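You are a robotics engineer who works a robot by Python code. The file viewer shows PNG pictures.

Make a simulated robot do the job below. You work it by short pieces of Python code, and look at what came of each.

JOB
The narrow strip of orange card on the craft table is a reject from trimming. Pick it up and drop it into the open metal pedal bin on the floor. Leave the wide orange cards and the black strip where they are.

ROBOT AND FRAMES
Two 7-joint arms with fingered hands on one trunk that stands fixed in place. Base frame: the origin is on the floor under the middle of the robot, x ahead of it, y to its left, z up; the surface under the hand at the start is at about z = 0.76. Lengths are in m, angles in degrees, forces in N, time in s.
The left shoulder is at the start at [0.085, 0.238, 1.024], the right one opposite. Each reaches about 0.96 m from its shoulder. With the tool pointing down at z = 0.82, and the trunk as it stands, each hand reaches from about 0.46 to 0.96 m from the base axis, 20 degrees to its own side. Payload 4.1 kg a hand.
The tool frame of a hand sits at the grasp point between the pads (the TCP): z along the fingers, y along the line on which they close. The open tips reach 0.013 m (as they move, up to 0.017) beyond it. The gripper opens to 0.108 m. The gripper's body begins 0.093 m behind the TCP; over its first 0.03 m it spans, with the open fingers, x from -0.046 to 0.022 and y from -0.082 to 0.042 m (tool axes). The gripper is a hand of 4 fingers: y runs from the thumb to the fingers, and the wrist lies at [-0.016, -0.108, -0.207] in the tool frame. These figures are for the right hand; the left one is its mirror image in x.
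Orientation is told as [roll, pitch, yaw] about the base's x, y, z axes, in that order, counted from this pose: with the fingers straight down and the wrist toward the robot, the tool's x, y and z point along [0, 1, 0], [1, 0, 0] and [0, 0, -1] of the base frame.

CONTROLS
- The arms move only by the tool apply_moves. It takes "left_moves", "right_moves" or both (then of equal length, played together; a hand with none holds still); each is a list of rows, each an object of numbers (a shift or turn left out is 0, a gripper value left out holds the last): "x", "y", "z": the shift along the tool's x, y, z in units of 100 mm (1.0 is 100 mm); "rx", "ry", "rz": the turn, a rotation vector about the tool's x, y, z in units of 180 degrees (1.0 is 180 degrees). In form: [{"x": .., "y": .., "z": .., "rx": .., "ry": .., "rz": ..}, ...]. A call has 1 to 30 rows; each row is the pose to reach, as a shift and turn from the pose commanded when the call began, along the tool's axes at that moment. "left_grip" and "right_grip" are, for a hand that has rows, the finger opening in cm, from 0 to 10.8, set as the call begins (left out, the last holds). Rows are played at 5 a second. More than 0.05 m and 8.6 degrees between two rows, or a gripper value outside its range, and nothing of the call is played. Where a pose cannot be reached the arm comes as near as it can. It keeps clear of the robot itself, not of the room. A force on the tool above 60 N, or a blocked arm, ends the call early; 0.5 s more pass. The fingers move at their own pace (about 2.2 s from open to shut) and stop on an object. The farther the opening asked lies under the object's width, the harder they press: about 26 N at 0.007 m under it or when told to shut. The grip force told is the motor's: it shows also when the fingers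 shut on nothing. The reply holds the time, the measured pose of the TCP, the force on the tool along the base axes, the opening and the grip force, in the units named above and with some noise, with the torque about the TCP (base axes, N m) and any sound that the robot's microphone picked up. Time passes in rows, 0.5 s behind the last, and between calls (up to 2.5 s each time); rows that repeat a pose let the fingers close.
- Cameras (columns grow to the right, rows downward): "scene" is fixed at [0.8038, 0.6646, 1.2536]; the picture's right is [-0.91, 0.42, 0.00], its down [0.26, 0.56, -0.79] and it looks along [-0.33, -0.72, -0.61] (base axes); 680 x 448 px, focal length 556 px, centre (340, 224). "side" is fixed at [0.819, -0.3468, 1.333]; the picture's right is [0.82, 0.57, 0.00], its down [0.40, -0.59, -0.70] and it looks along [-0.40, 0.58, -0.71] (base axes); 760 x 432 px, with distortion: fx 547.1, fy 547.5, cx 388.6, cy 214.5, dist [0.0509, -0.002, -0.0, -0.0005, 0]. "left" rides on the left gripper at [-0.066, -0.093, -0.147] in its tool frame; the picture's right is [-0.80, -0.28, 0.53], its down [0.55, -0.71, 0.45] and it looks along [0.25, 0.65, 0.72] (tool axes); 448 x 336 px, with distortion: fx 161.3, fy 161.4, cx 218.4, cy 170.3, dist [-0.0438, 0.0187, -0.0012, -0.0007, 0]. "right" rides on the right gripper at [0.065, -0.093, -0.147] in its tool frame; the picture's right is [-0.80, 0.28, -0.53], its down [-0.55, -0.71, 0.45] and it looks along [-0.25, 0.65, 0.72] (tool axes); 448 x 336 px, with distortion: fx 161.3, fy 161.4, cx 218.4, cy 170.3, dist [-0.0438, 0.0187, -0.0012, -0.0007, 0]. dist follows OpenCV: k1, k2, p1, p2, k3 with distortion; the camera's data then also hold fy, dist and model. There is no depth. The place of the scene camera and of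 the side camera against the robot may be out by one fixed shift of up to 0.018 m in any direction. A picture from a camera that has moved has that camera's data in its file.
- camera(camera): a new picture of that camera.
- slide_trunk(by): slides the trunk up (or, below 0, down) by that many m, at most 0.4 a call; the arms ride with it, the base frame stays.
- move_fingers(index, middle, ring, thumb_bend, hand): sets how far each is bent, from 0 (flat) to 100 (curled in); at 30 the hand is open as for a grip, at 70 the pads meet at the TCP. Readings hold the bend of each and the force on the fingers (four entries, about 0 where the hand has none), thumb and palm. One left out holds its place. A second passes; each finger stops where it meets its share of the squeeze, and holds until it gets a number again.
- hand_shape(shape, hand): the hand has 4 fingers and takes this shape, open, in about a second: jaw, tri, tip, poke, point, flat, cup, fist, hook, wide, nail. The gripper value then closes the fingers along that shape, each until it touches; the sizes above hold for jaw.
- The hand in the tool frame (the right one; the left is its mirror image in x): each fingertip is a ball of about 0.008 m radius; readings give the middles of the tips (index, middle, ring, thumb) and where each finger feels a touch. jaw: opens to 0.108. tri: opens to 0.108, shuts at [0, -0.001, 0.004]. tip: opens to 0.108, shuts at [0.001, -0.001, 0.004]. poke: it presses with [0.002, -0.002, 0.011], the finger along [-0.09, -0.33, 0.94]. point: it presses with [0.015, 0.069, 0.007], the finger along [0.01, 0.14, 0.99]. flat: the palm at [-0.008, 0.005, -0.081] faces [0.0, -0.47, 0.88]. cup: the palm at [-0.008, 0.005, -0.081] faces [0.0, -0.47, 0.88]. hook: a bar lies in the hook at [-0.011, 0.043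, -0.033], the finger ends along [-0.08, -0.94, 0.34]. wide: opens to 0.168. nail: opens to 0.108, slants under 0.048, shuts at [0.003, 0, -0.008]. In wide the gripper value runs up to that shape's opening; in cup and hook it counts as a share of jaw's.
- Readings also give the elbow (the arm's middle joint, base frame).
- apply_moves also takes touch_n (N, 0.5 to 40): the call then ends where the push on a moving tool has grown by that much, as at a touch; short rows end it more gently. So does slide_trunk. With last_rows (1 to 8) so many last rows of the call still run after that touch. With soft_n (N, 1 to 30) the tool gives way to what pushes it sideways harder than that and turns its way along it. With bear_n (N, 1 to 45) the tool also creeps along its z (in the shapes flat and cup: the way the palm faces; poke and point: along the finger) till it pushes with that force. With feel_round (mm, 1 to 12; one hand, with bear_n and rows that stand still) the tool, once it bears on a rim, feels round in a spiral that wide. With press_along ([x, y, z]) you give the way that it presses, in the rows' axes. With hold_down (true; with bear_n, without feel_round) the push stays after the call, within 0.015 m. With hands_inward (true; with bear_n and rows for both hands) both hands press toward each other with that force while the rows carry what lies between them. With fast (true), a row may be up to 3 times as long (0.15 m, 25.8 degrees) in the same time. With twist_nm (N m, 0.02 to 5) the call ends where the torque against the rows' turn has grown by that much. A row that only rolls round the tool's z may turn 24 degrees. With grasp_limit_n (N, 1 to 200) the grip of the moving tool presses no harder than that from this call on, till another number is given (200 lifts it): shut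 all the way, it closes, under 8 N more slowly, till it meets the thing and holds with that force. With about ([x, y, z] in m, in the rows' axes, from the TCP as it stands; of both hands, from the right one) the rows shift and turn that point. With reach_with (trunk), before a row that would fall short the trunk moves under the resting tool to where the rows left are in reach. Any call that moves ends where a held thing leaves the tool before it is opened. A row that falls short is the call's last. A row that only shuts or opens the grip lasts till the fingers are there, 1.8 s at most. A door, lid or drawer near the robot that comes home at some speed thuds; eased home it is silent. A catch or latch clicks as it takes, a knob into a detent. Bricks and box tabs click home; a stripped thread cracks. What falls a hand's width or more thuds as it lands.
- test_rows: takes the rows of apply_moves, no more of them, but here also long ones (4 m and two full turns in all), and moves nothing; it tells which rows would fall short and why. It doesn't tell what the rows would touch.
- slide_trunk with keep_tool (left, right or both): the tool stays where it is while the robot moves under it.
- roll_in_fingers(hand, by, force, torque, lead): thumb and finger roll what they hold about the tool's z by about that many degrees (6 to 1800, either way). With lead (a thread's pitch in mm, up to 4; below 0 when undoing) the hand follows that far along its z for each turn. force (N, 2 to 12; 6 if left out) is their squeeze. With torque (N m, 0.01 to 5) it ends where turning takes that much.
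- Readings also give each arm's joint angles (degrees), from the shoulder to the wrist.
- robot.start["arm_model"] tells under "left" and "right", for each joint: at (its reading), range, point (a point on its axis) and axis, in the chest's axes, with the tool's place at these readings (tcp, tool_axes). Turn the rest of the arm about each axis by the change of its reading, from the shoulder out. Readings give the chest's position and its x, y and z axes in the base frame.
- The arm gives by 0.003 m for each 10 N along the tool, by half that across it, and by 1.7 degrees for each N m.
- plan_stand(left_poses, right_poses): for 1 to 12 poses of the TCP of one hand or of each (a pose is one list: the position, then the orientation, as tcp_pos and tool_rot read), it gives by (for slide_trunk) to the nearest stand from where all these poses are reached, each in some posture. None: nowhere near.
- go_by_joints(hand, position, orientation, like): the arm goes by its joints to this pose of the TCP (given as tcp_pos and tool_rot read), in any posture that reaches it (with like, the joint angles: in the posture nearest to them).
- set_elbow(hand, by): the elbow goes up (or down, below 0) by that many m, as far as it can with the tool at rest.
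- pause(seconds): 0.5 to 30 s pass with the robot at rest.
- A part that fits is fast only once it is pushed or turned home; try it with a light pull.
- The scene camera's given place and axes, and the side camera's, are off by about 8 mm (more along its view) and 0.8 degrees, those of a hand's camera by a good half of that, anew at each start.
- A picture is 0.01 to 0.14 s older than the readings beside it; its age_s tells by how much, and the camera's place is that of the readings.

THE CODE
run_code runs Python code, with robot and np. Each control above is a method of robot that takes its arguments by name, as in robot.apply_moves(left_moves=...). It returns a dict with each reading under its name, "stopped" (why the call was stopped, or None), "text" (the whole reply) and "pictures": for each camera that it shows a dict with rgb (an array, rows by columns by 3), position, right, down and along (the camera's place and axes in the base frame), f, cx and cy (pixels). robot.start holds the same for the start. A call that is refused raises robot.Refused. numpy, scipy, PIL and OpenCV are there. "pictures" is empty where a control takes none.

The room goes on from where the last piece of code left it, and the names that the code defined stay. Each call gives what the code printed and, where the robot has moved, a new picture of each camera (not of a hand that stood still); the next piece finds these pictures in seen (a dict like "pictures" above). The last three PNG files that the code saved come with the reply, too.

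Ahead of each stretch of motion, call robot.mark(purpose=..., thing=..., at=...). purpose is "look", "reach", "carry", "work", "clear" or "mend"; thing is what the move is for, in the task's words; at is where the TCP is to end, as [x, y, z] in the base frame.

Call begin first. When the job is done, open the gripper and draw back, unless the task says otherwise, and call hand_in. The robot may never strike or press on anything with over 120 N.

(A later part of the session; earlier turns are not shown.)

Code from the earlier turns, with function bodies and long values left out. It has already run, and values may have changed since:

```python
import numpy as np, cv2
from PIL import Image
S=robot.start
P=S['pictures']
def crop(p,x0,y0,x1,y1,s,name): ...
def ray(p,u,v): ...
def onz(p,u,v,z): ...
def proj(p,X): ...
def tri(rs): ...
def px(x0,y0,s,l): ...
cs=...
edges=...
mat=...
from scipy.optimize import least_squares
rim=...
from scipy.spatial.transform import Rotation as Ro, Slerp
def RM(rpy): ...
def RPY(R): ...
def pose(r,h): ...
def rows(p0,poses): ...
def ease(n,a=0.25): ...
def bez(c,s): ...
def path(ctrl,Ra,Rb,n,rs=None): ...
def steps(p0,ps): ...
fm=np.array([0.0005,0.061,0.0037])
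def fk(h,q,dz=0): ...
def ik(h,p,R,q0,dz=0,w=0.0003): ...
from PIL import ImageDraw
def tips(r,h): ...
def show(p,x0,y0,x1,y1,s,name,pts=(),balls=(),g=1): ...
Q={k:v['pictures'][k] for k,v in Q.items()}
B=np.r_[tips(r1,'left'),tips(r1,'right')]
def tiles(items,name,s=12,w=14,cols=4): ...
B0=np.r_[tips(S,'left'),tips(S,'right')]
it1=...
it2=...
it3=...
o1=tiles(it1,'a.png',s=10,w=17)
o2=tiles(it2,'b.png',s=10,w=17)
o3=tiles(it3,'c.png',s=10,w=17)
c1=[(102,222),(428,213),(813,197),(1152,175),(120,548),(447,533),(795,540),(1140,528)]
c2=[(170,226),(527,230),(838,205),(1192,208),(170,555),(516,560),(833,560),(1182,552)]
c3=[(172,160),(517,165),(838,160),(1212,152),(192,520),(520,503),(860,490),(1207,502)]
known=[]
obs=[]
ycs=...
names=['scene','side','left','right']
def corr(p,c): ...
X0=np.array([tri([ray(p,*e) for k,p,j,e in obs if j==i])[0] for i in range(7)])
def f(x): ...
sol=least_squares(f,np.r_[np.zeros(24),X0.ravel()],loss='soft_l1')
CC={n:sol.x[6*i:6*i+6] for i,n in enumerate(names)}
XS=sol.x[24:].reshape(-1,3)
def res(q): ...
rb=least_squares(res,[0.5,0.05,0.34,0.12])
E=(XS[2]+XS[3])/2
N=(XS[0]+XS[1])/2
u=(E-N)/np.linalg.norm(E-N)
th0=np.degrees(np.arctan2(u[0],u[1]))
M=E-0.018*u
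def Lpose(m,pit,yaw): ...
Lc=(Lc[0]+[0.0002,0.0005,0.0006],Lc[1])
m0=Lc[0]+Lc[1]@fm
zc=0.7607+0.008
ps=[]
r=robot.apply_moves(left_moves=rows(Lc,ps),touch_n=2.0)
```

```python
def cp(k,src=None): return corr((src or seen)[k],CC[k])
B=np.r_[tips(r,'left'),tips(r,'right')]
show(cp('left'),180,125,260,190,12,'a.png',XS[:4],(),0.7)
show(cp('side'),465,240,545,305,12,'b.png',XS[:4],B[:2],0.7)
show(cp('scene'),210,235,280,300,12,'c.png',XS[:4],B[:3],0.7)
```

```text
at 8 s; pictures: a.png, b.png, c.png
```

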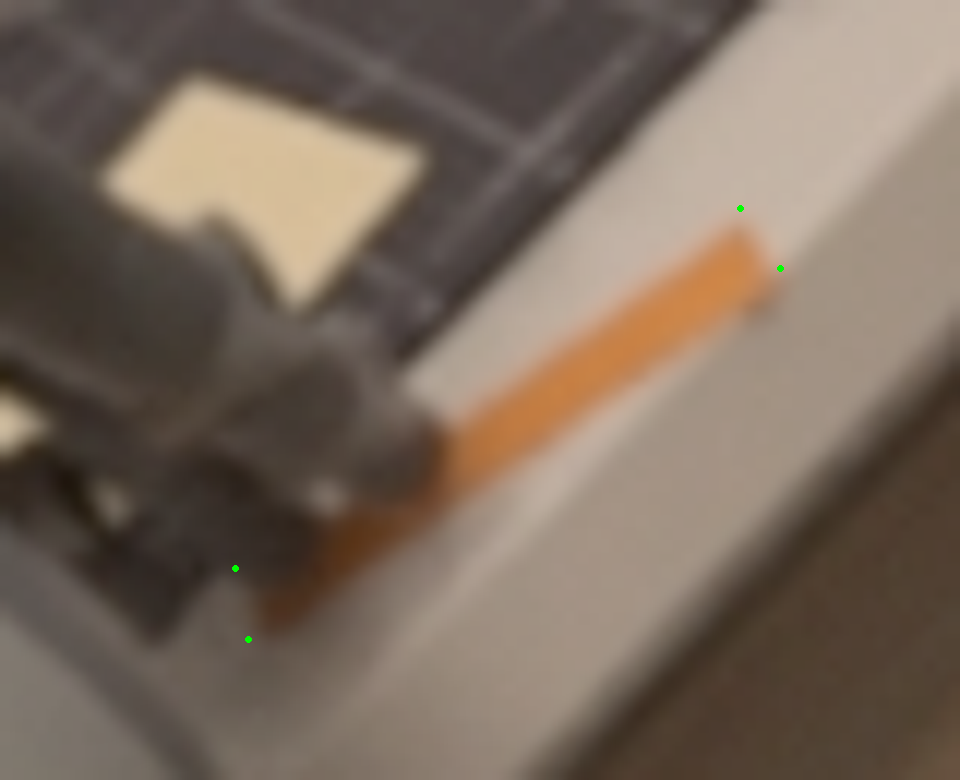

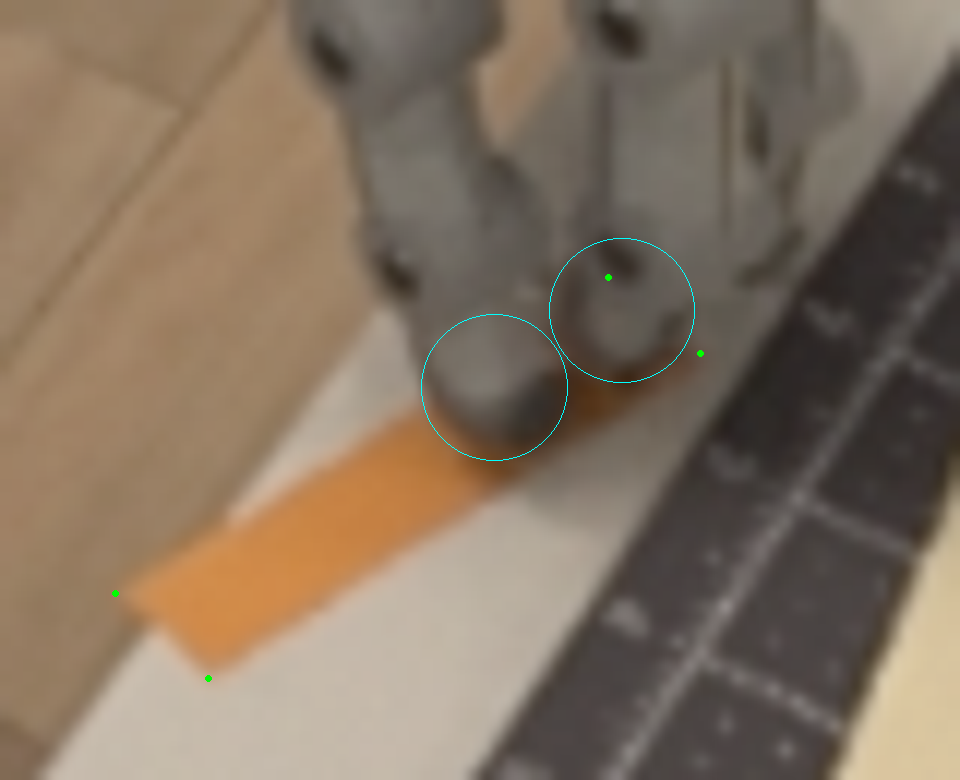

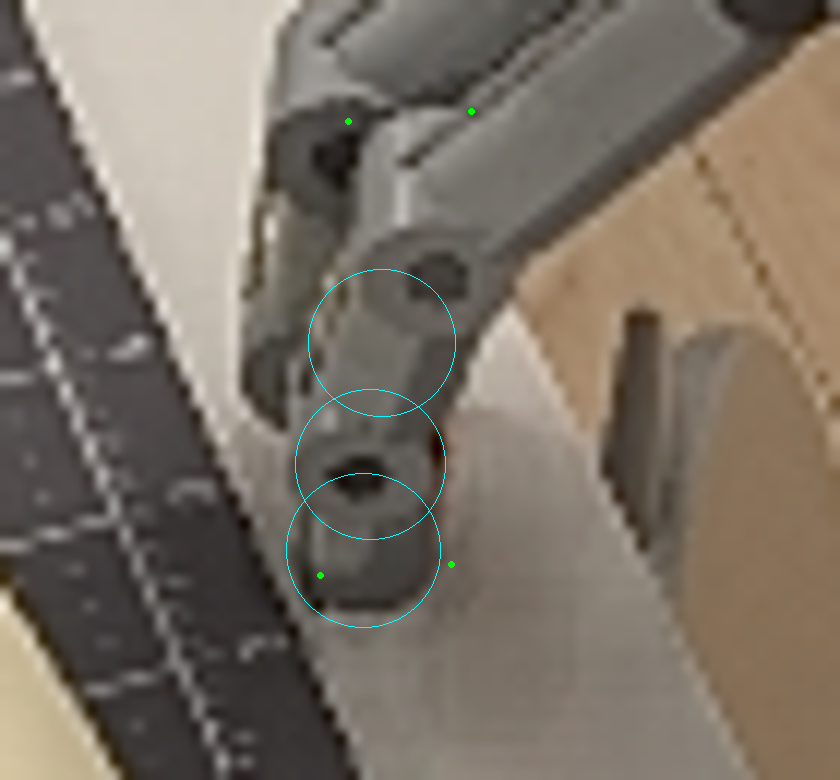

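```python
def Lpose(m,pit,yaw,roll=0):
    R=RM([roll,pit,yaw]); return np.array(m)-R@fm,R
Lc=pose(r,'left'); m0=Lc[0]+Lc[1]@fm; print(m0)
mF=np.array([0.685,0.153,m0[2]]); yF=-42.
def dragpose(s,z=None):
    m=m0*(1-s)+mF*s
    if z is not None: m[2]=z
    return Lpose(m,-10.1,-18.8*(1-s)+yF*s,1.0)
ps=[dragpose(0),dragpose(0),dragpose(0)]+[dragpose(s) for s in (0.06,0.15,0.25,0.35,0.45)]
print(robot.test_rows(left_moves=rows(Lc,ps+[dragpose(1)]))['text'])
robot.mark(purpose="work",thing="narrow strip of orange card",at=[float(x) for x in dragpose(1)[0]])
r=robot.apply_moves(left_moves=rows(Lc,ps),bear_n=3.0,hold_down=True)
print(r['text']); print(tips(r,'left'))
```

```text
[0.6907 0.128  0.7685]
every row is in reach
left fingertips at the last pose, as now bent (base frame): [[0.678, 0.146, 0.768], [0.691, 0.159, 0.769], [0.703, 0.173, 0.773], [0.599, 0.239, 0.749]]
time: 10.1
left_tcp_pos: [0.6354, 0.1688, 0.7608]
left_tool_rot: [0.9, -10.5, -29.6]
left_force: [-0.2, -0.4, 3.8]
left_still pressing with: 3
left_ft_torque: [-0.12, -0.25, -0.07]
left_gripper_width: 0.1059
left_grasp_force: 0.0
left_shape: jaw
left_bend: [30.0, 30.0, 30.0, 30.0]
left_finger forces: [0.0, 4.4, 0.1, 0.0, 0.0, 0.0]
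left_fingertips: [[-0.0091, 0.0607, 0.0036], [0.0102, 0.0611, 0.0038], [0.0281, 0.0614, -0.0006], [0.0071, -0.0606, 0.0016]]
left_touch: [-, [0.007, 0.0647, 0.0132], -, -]
left_joint angles: [38.6, 52.8, -43.1, 123.6, 37.7, -64.7, 39.3]
left_elbow: [0.3038, 0.5072, 0.8553]
right_tcp_pos: [0.5812, 0.0737, 0.7593]
right_tool_rot: [0.5, -80.0, 29.5]
right_force: [0.2, 0.1, 0.3]
right_ft_torque: [0.05, -0.01, 0.03]
right_gripper_width: 0.0399
right_grasp_force: 0.1
right_shape: tip
right_bend: [55.0, 93.0, 95.0, 56.0]
right_finger forces: [0.1, 0.0, 0.0, 0.0, 0.0, 0.0]
right_fingertips: [[0.0005, 0.027, 0.0043], [-0.0085, -0.0047, -0.0504], [-0.027, -0.0077, -0.0597], [-0.0022, -0.0275, 0.0032]]
right_joint angles: [40.4, 29.4, -79.7, 92.6, -88.4, -62.3, 130.0]
right_elbow: [0.3317, -0.3736, 0.7639]
left joints allow a turn about the tool's z of: [220.0, -70.0]
trunk travel left (down, up): [-0.524, 0.416]
chest position: [0.0031, 0.0008, 1.0167]
chest axes: [[1.0, 0.0, -0.0033], [0.0, 1.0, -0.0007], [0.0033, 0.0007, 1.0]]
[[0.6834 0.1311 0.7682]
 [0.6933 0.1477 0.7684]
 [0.7016 0.1635 0.773 ]
 [0.5873 0.2043 0.7483]]
at 10 s; pictures: scene, left, side
```

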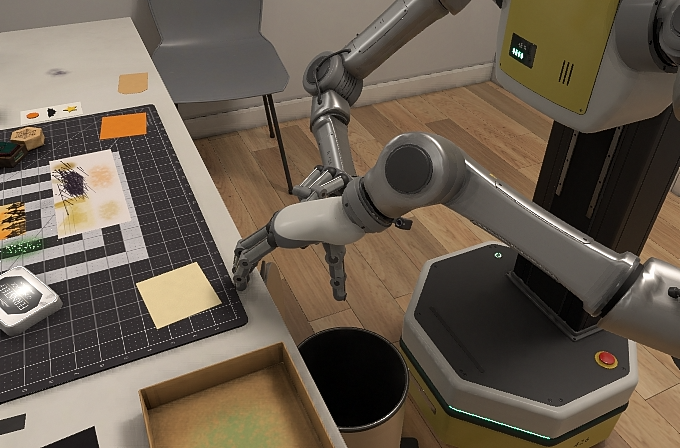

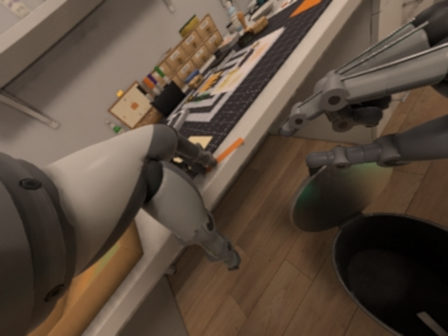

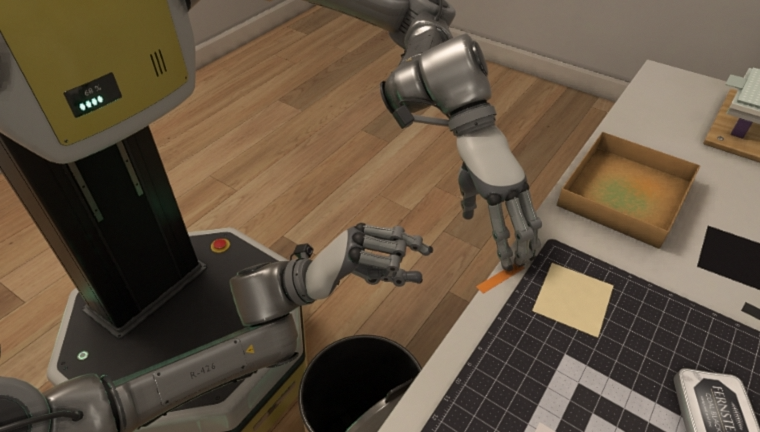

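```python
B=np.r_[tips(r,'left'),tips(r,'right')]
Ln=pose(r,'left')
def carried(X,a,b):
    Y=(X-a[0])@a[1]@b[1].T+b[0]; Y[:,2]=0.7607; return Y
Lstart=dragpose(0)
exp=carried(XS[:4],Lstart,Ln); print(exp)
show(cp('left'),180,125,260,190,12,'a.png',exp,(),0.7)
show(cp('side'),465,230,555,305,12,'b.png',exp,B[:2],0.7)
```

```text
[[0.6532 0.0931 0.7607]
 [0.6656 0.0864 0.7607]
 [0.7025 0.1521 0.7607]
 [0.6903 0.1586 0.7607]]
at 10 s; pictures: a.png, b.png
```

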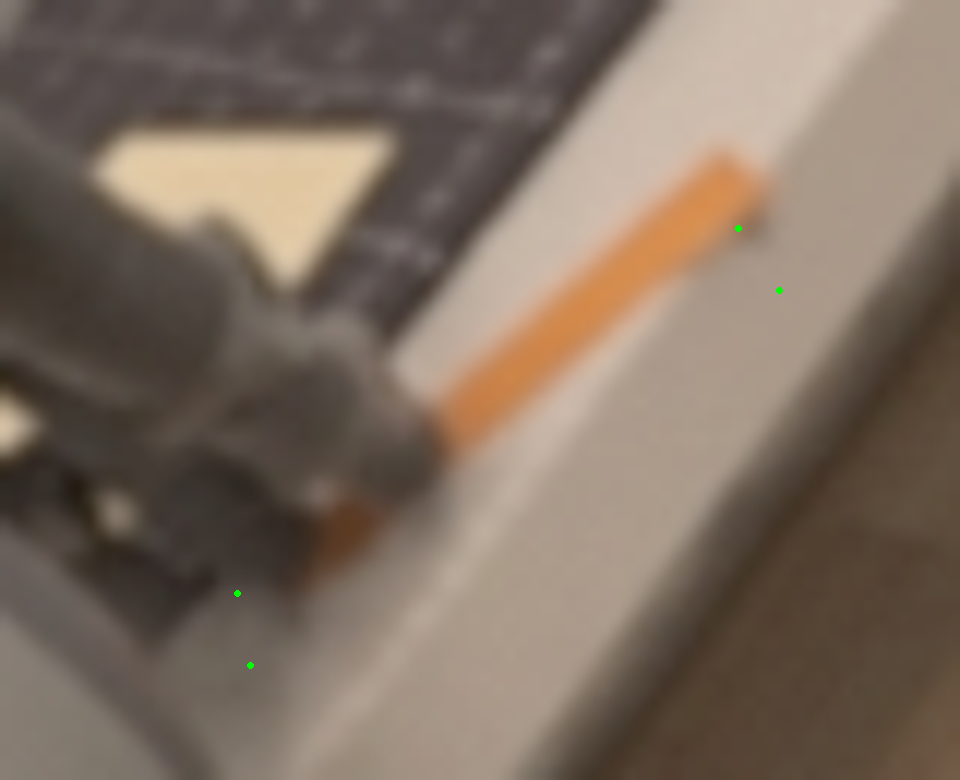

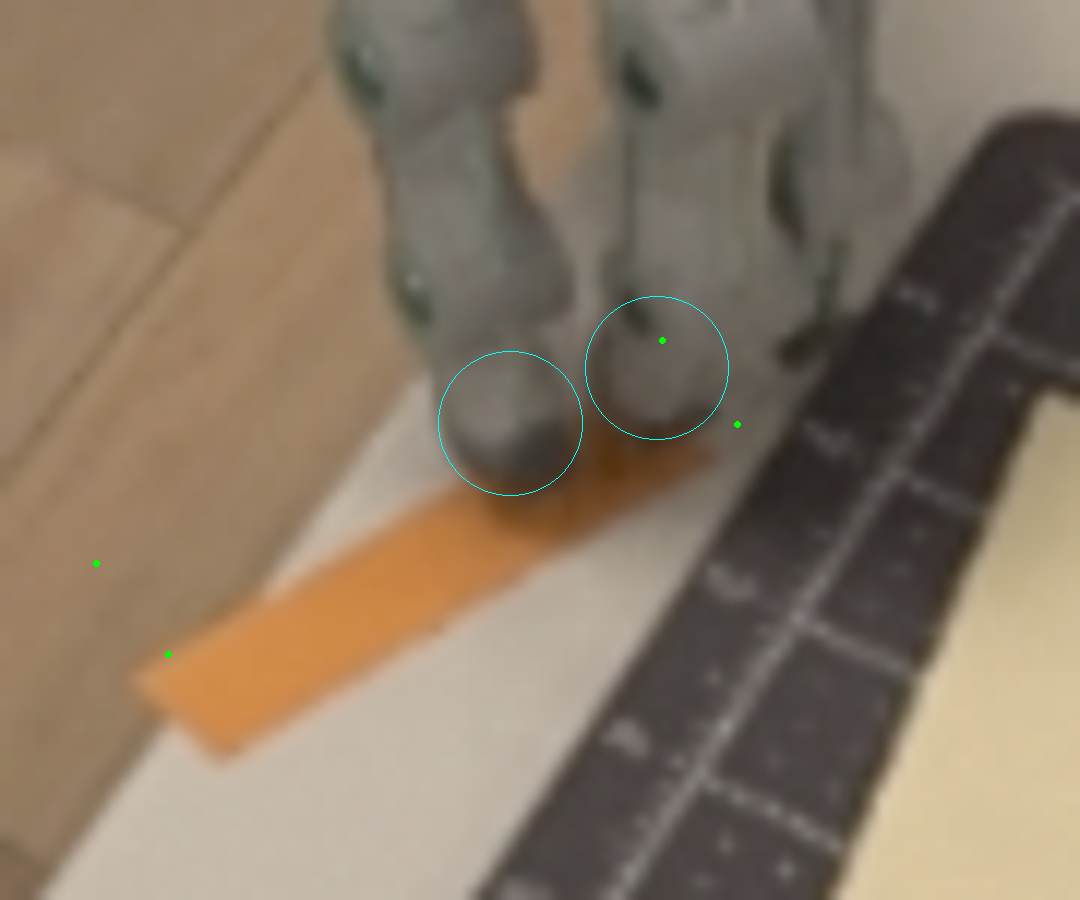

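```python
sd=cp('side'); lf=cp('left')
for nme,e in zip('ABC',px(465,230,12,[(130,682),(222,769),(718,458)])): print(nme,onz(sd,*e,0.7607))
for nme,e in zip('ABD',px(180,125,12,[(776,192),(726,143),(300,600)])): print(nme,onz(lf,*e,0.7607))
show(cp('scene'),205,235,285,305,12,'a.png',(),B[:3],0.6)
show(P['scene'],345,190,415,265,12,'b.png',(),(),0.6)
show(P['side'],400,310,480,385,12,'c.png',(),(),0.6)
```

```text
A [0.6639 0.0807 0.7607]
B [0.6775 0.076  0.7607]
C [0.7027 0.1463 0.7607]
A [0.6641 0.0806 0.7607]
B [0.6778 0.0749 0.7607]
D [0.6904 0.1489 0.7607]
at 10 s; pictures: a.png, b.png, c.png
```

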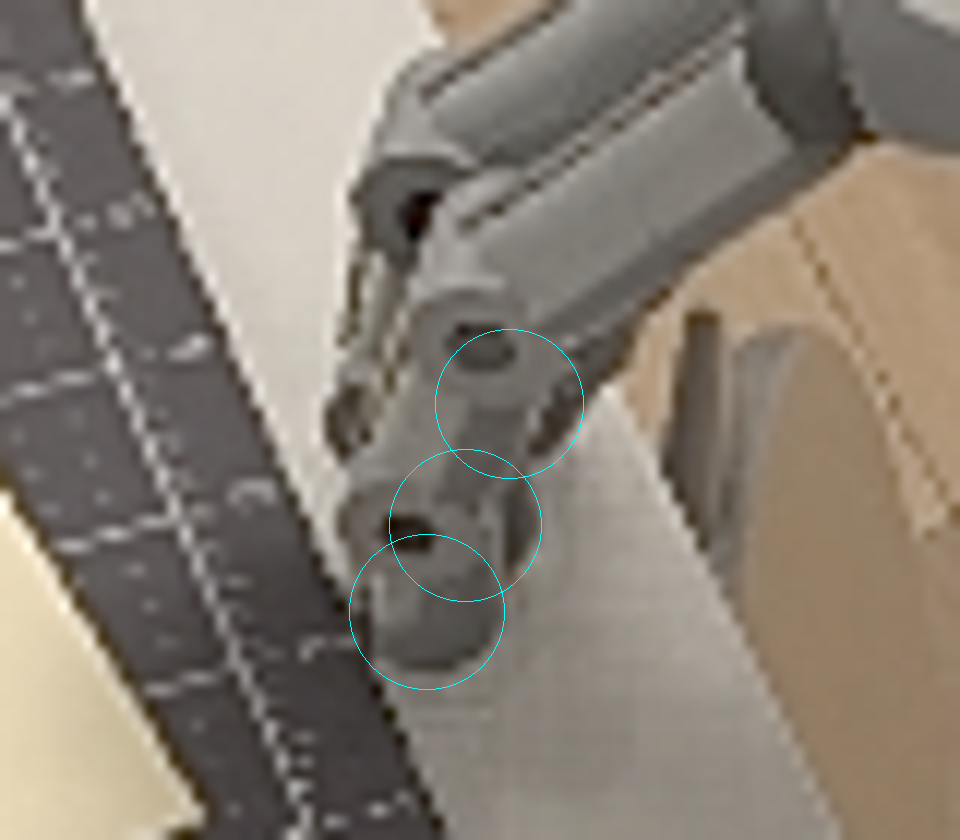

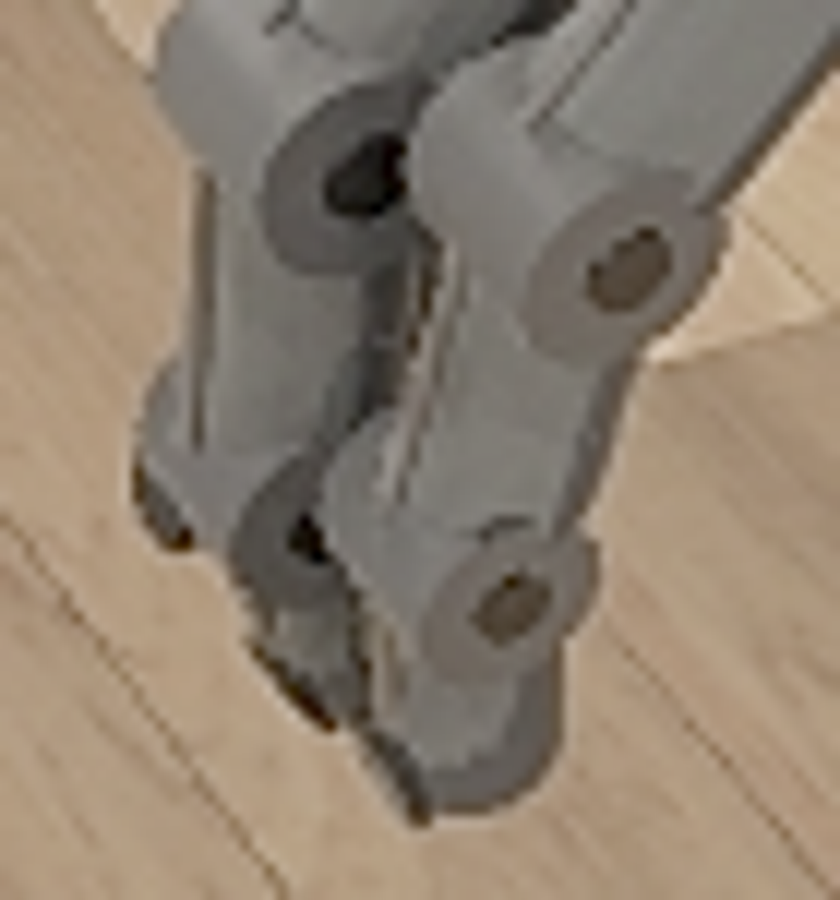

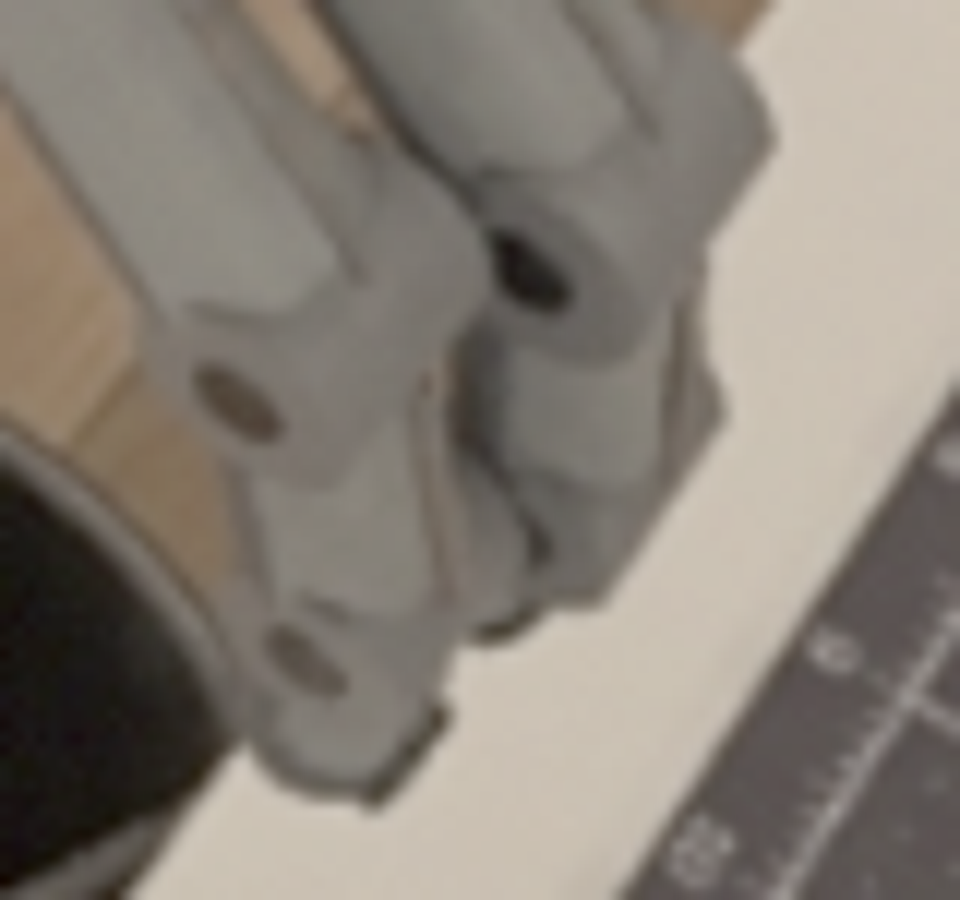

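```python
SN=np.array([[0.664,0.0807,0.7607],[0.6776,0.0757,0.7607],[0.7027,0.1463,0.7607],[0.6893,0.1511,0.7607]])
E=(SN[2]+SN[3])/2; N=(SN[0]+SN[1])/2; u=(E-N)/np.linalg.norm(E-N); th0=np.degrees(np.arctan2(u[0],u[1])); print(E,N,th0)
M=E-0.019*u
Lc=pose(r,'left'); m0=Lc[0]+Lc[1]@fm
PIT=-36
ps=[]
for s,z in ((0.0,0.772),(0.2,0.774),(0.45,0.775),(0.7,0.775),(0.9,0.774),(1,0.772)):
    m=m0*(1-s)+M*s; m[2]=z; ps.append(Lpose(m,-10.5*(1-s)+PIT*s,-29.6*(1-s)-th0*s,0.9*(1-s)+0.3*s))
ps2=[Lpose([M[0],M[1],z],PIT,-th0,0.3) for z in (0.770,0.7688,0.7678,0.7668,0.7658,0.7648,0.7638)]
print(steps(Lc,ps+ps2))
t=robot.test_rows(left_moves=rows(Lc,ps+ps2+[Lpose([0.684,0.155,0.7675],PIT,-42,0.3)])); print(t['text'])
if t['text'].startswith('every row'):
    robot.mark(purpose="mend",thing="narrow strip of orange card",at=[float(x) for x in ps2[2][0]])
    r=robot.apply_moves(left_moves=rows(Lc,ps))
    print(r['stopped'],tips(r,'left'),M)
    Lc=pose(r,'left')
    r=robot.apply_moves(left_moves=rows(Lc,ps2),touch_n=2.0)
    print(r['text']); print(tips(r,'left'))
```

```text
[0.696  0.1487 0.7607] [0.6708 0.0782 0.7607] 19.66926766401698
(np.float64(0.00846073850512631), np.float64(6.82498780846011))
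every row is in reach
left fingertips at the last pose, as now bent (base frame): [[0.677, 0.148, 0.765], [0.69, 0.162, 0.766], [0.7, 0.176, 0.769], [0.613, 0.227, 0.696]]
None [[0.6853 0.1234 0.7687]
 [0.6925 0.1411 0.7676]
 [0.696  0.159  0.7727]
 [0.5965 0.1723 0.7001]] [0.6896 0.1308 0.7607]
time: 13.9
left_tcp_pos: [0.6411, 0.1451, 0.7336]
left_tool_rot: [0.3, -36.1, -19.6]
left_force: [-1.1, 0.4, 1.0]
left_ft_torque: [-0.03, -0.05, 0.01]
left_gripper_width: 0.1057
left_grasp_force: 0.1
left_shape: jaw
left_bend: [30.0, 30.0, 30.0, 31.0]
left_finger forces: [0.5, 0.7, 0.0, 0.0, 0.0, 0.0]
left_fingertips: [[-0.0087, 0.0613, 0.004], [0.009, 0.0617, 0.0041], [0.0281, 0.0614, -0.0006], [0.0071, -0.0606, 0.0016]]
left_touch: [[-0.0088, 0.0577, 0.0087], [0.0096, 0.0578, 0.0093], -, -]
left_joint angles: [17.7, 36.8, -37.7, 120.3, -6.6, -47.4, 48.2]
left_elbow: [0.2108, 0.4436, 0.7237]
right_tcp_pos: [0.5813, 0.0735, 0.7592]
right_tool_rot: [0.8, -80.1, 29.5]
right_force: [0.0, 1.0, -0.4]
right_ft_torque: [0.01, -0.02, -0.02]
right_gripper_width: 0.0399
right_grasp_force: 0.1
right_shape: tip
right_bend: [55.0, 93.0, 95.0, 56.0]
right_finger forces: [0.0, 0.1, 0.0, 0.1, 0.0, 0.0]
right_fingertips: [[0.0005, 0.027, 0.0043], [-0.0085, -0.0047, -0.0504], [-0.027, -0.0077, -0.0597], [-0.0022, -0.0275, 0.0032]]
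right_joint angles: [40.4, 29.4, -79.7, 92.6, -88.4, -62.3, 130.0]
right_elbow: [0.3317, -0.3736, 0.7639]
left joints allow a turn about the tool's z of: [320.0, -80.0]
trunk travel left (down, up): [-0.524, 0.416]
chest position: [0.003, 0.0006, 1.0167]
chest axes: [[1.0, -0.0001, -0.0032], [0.0001, 1.0, -0.0005], [0.0032, 0.0005, 1.0]]
stopped in row 7 (left hand): the force on the tool changed by as much as was asked; the commanded pose now lies on the row's line, as far along as the tool got
[[0.6871 0.1195 0.7664]
 [0.6933 0.1361 0.7667]
 [0.6968 0.1551 0.7704]
 [0.5982 0.1679 0.6966]]
at 14 s; pictures: scene, left, side
```

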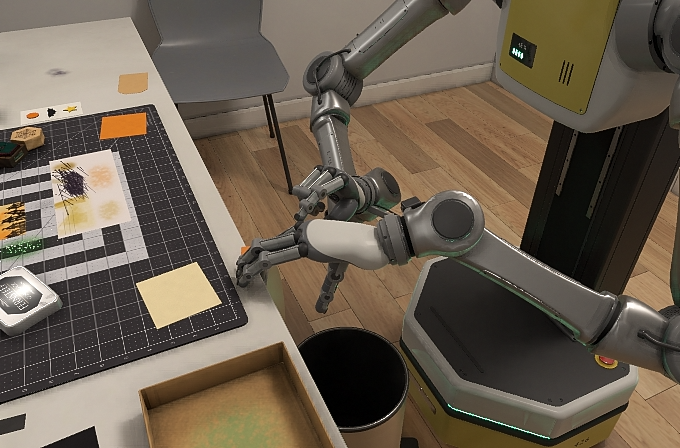

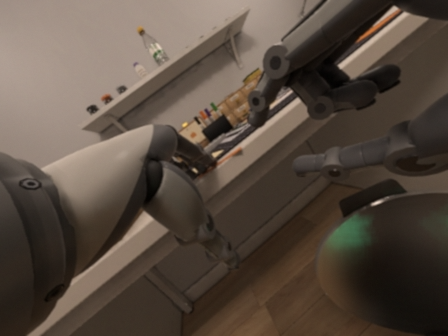

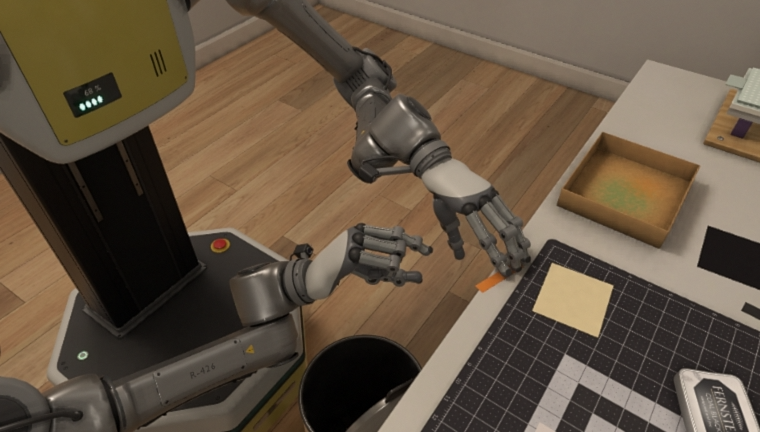

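```python
B=np.r_[tips(r,'left'),tips(r,'right')]
show(cp('left'),180,125,260,190,12,'a.png',SN,(),0.7)
show(cp('side'),465,230,555,305,12,'b.png',SN,B[:2],0.7)
show(cp('scene'),205,235,285,305,12,'c.png',SN,B[:3],0.6)
```

```text
at 14 s; pictures: a.png, b.png, c.png
```

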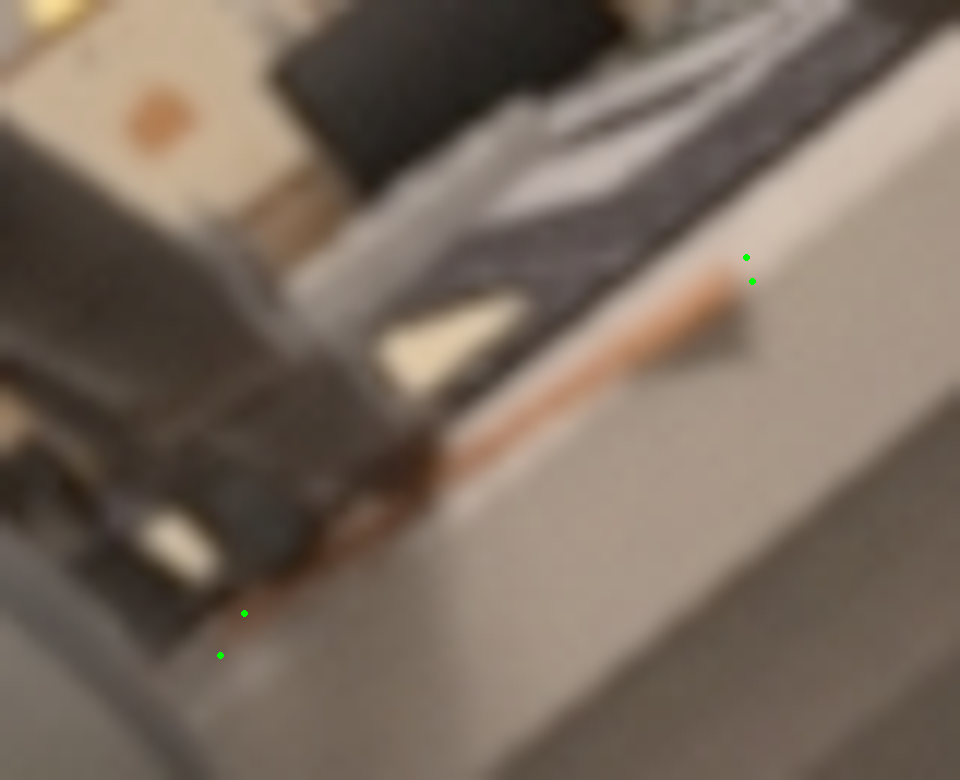

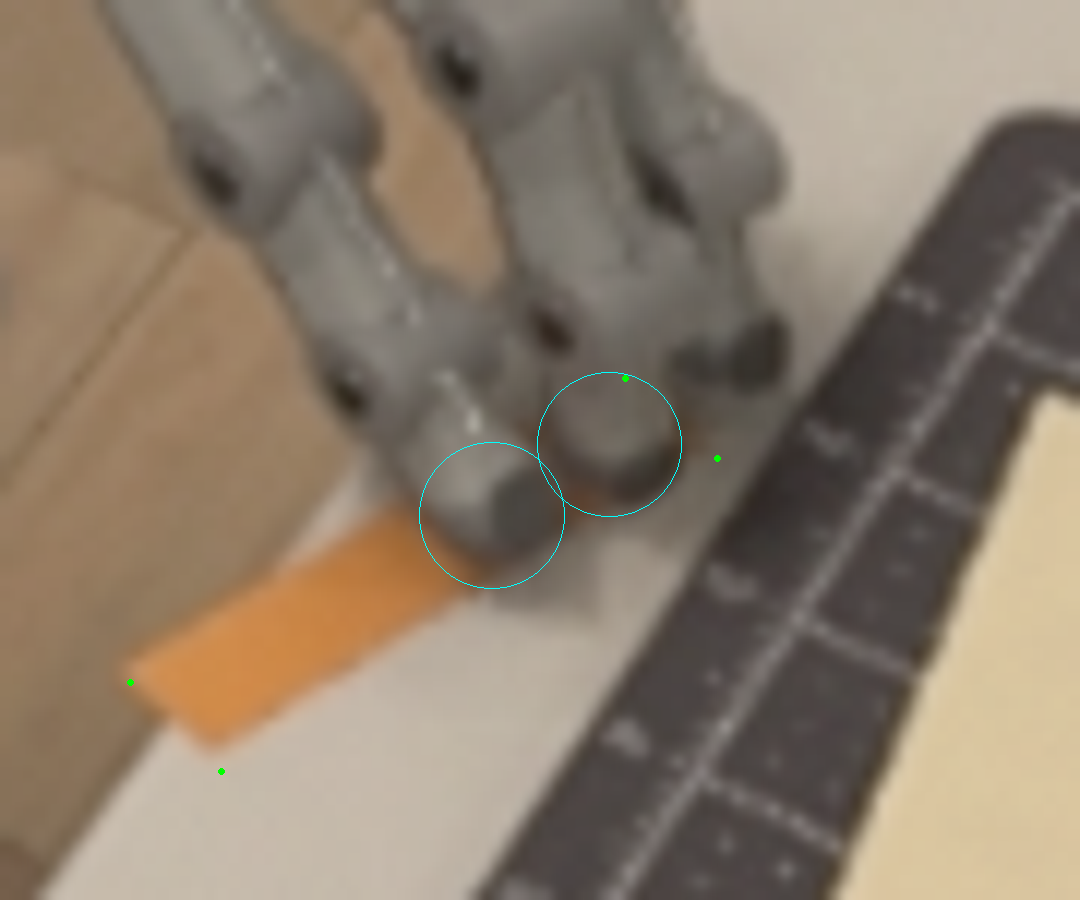

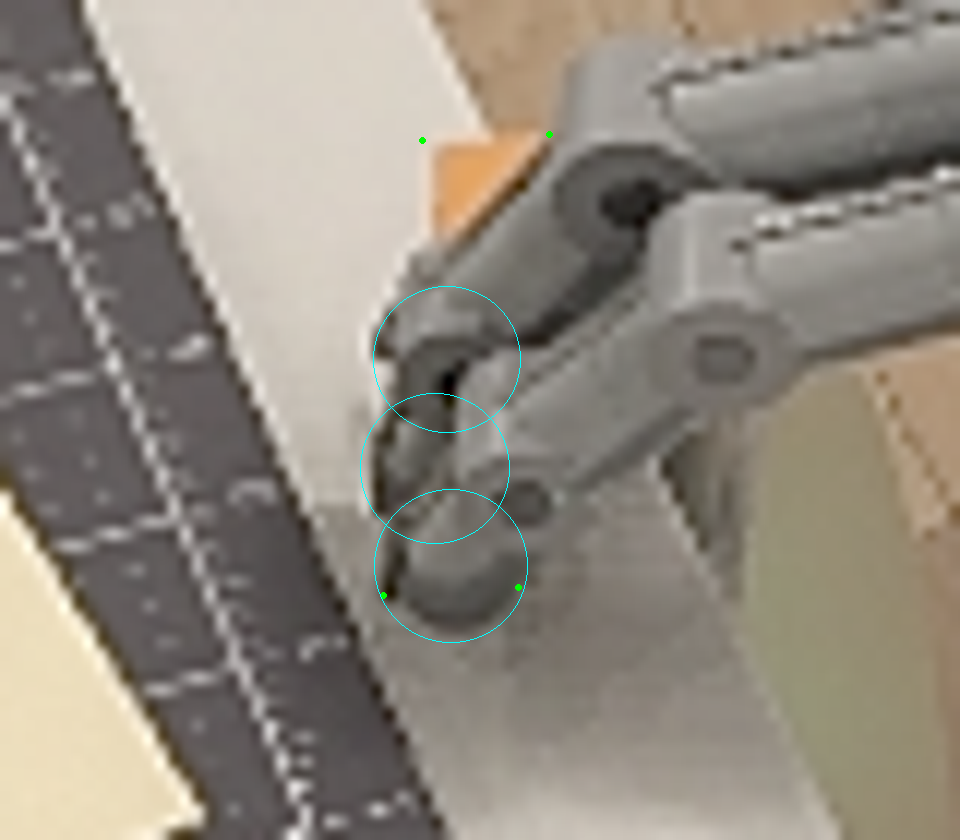

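```python
Lc=pose(r,'left'); m0=Lc[0]+Lc[1]@fm; print(m0)
Lstart=Lc; SN2=SN+[-0.0012,0.0006,0]
mF=np.array([0.6832,0.156,m0[2]]); yF=-42.
def dragpose(s):
    return Lpose(m0*(1-s)+mF*s,-36.1,-19.6*(1-s)+yF*s,0.3)
ps=[dragpose(0),dragpose(0)]+[dragpose(s) for s in ease(10)]
dn=Lc[1].T@np.array([0,0,-1.])
robot.mark(purpose="work",thing="narrow strip of orange card",at=[float(x) for x in dragpose(1)[0]])
r=robot.apply_moves(left_moves=rows(Lc,ps),bear_n=3.0,hold_down=True,press_along=[float(x) for x in dn])
print(r['text']); print(tips(r,'left'))
```

```text
[0.6898 0.1283 0.7666]
time: 16.8
left_tcp_pos: [0.6443, 0.1923, 0.7316]
left_tool_rot: [0.3, -36.7, -42.1]
left_force: [1.4, -1.4, 2.9]
left_still pressing with: 3
left_ft_torque: [-0.07, -0.11, -0.01]
left_gripper_width: 0.105
left_grasp_force: 0.0
left_shape: jaw
left_bend: [30.0, 30.0, 30.0, 31.0]
left_finger forces: [1.1, 1.8, 0.0, 0.0, 0.0, 0.0]
left_fingertips: [[-0.0079, 0.0616, 0.0044], [0.01, 0.0624, 0.0036], [0.0281, 0.0614, -0.0006], [0.0071, -0.0606, 0.0016]]
left_touch: [[-0.0071, 0.0578, 0.009], [0.0099, 0.0584, 0.0083], -, -]
left_joint angles: [25.0, 60.1, -46.1, 114.4, 20.6, -13.9, 39.2]
left_elbow: [0.2215, 0.5445, 0.8444]
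right_tcp_pos: [0.5813, 0.0739, 0.7592]
right_tool_rot: [0.6, -80.0, 29.5]
right_force: [0.3, -0.1, -0.7]
right_ft_torque: [0.01, -0.01, -0.02]
right_gripper_width: 0.0399
right_grasp_force: 0.0
right_shape: tip
right_bend: [55.0, 93.0, 95.0, 56.0]
right_finger forces: [0.1, 0.1, 0.1, 0.0, 0.1, 0.1]
right_fingertips: [[0.0005, 0.027, 0.0043], [-0.0085, -0.0047, -0.0504], [-0.027, -0.0077, -0.0597], [-0.0022, -0.0275, 0.0032]]
right_joint angles: [40.4, 29.4, -79.7, 92.6, -88.4, -62.3, 130.0]
right_elbow: [0.3317, -0.3736, 0.7639]
left joints allow a turn about the tool's z of: [280.0, -130.0]
trunk travel left (down, up): [-0.524, 0.416]
chest position: [0.003, 0.0011, 1.0167]
chest axes: [[1.0, 0.0, -0.0033], [0.0, 1.0, -0.0009], [0.0033, 0.0009, 1.0]]
[[0.6776 0.1516 0.7649]
 [0.6897 0.1648 0.766 ]
 [0.6993 0.1804 0.7689]
 [0.6137 0.2295 0.6941]]
at 17 s; pictures: scene, left, side
```

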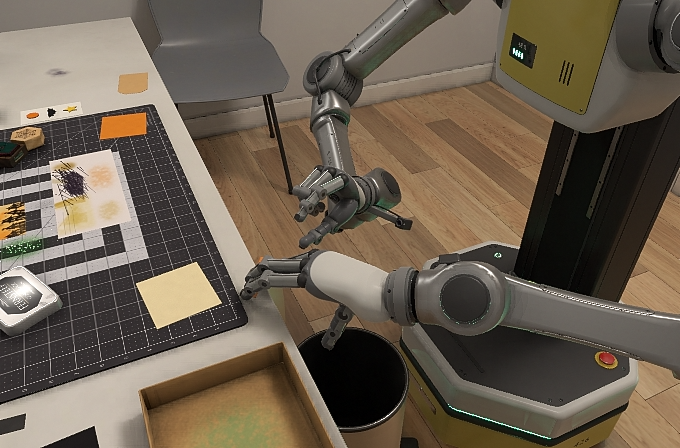

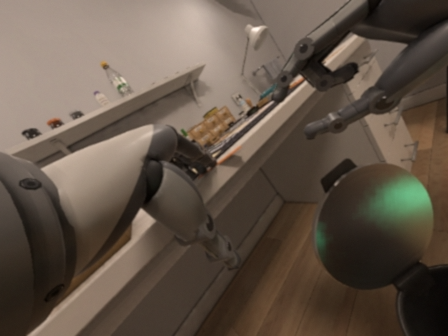

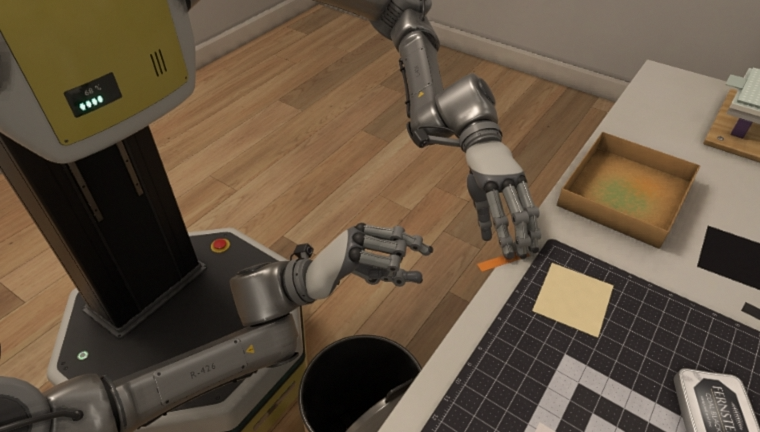

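```python
B=np.r_[tips(r,'left'),tips(r,'right')]
exp=carried(SN2,Lstart,pose(r,'left')); print(exp)
Q={k:robot.camera(camera=k)['pictures'][k] for k in ('left','side','scene','right')}
show(cp('right',Q),150,150,250,240,10,'a.png',exp,(),0.6)
show(cp('side',Q),455,225,555,305,12,'b.png',exp,B[:2],0.7)
show(cp('left',Q),180,115,280,195,10,'c.png',exp,(),0.7)
```

```text
[[0.6397 0.1252 0.7607]
 [0.6504 0.1154 0.7607]
 [0.7006 0.171  0.7607]
 [0.69   0.1806 0.7607]]
at 17 s; pictures: a.png, b.png, c.png
```

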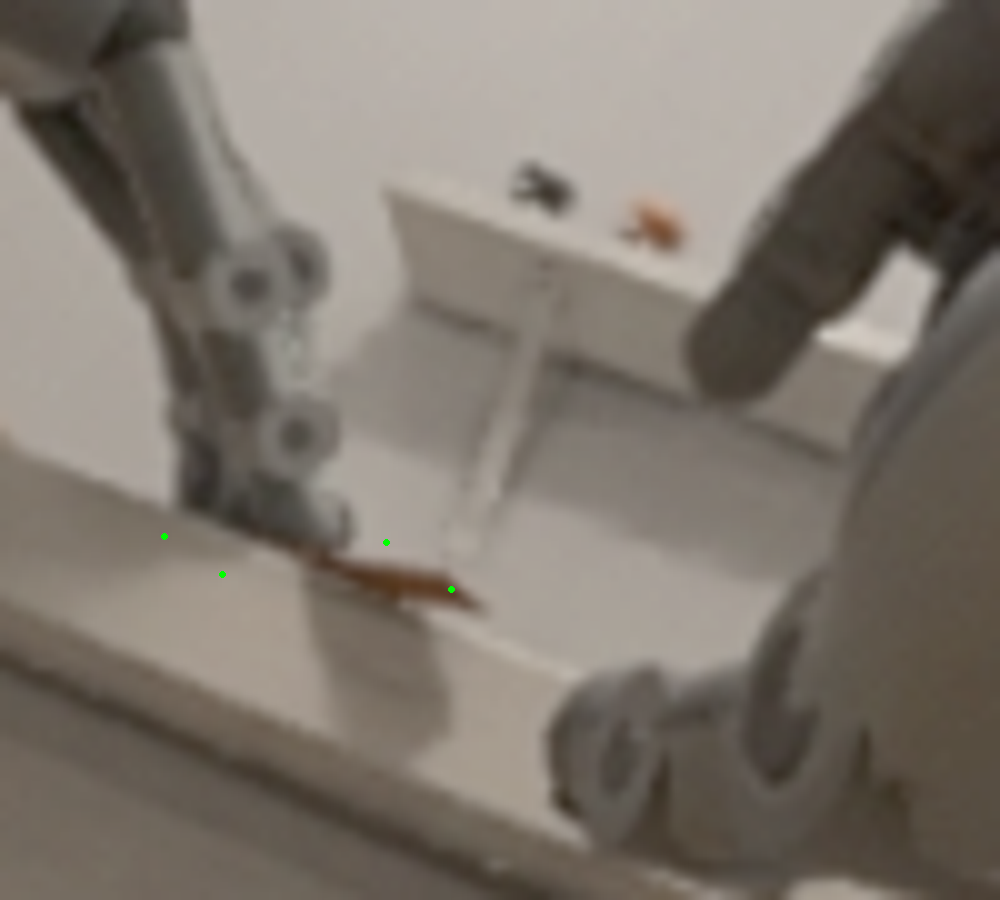

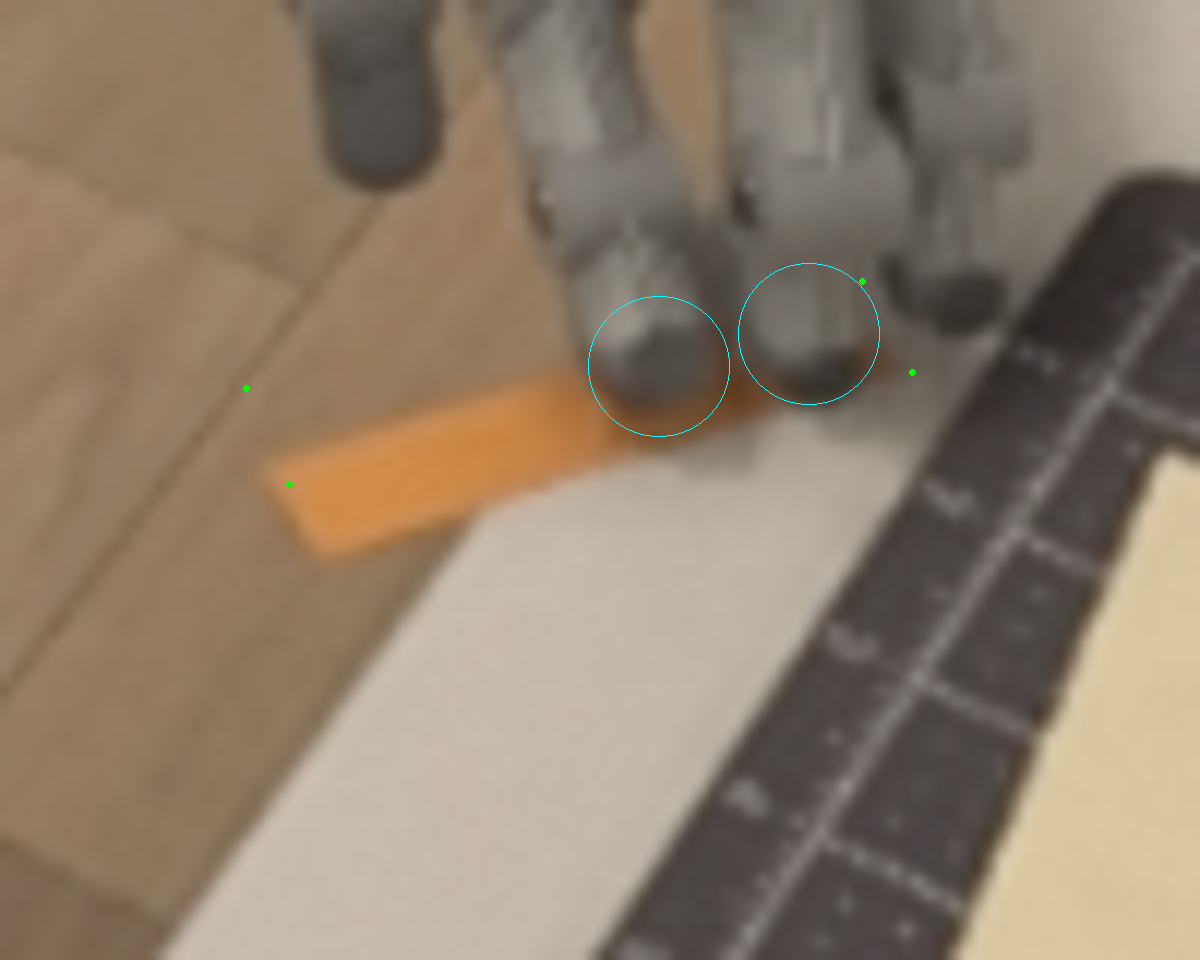

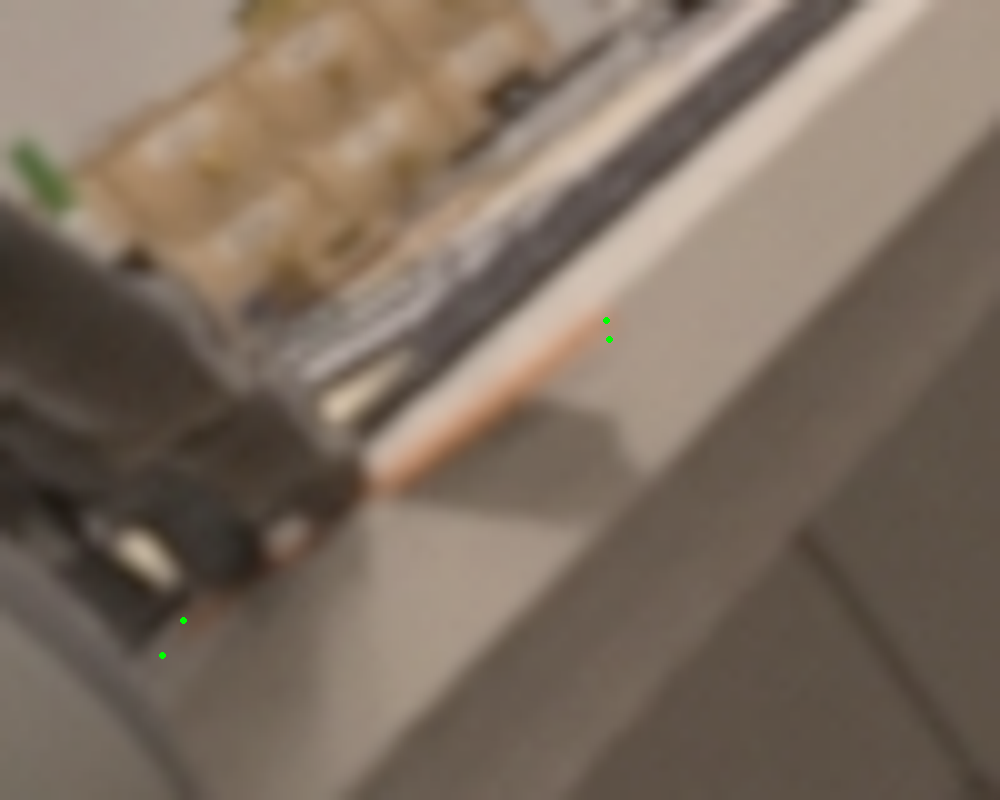

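```python
sd=cp('side',Q); rt=cp('right',Q)
es=px(455,225,12,[(260,467),(326,565),(903,368),(482,515)])
for nme,e in zip(['A','B','C','edge'],es): print(nme,onz(sd,*e,0.7605))
er=px(150,150,10,[(440,568),(492,610)])
for i in range(2): print(tri([ray(sd,*es[i]),ray(rt,*er[i])]))
show(rt,130,150,290,280,7,'a.png',(),(),0.5)
Image.fromarray((255*(Q['left']['rgb']/255.)**0.7).astype(np.uint8)).resize((1344,1008),Image.BICUBIC).save('b.png')
```

```text
A [0.6464 0.1159 0.7605]
B [0.6591 0.1076 0.7605]
C [0.6994 0.1711 0.7605]
edge [0.67   0.124  0.7605]
(array([0.6459, 0.1167, 0.7611]), [0.0011, 0.0011])
(array([0.6584, 0.1089, 0.7612]), [0.0016, 0.0016])
at 17 s; pictures: a.png, b.png
```

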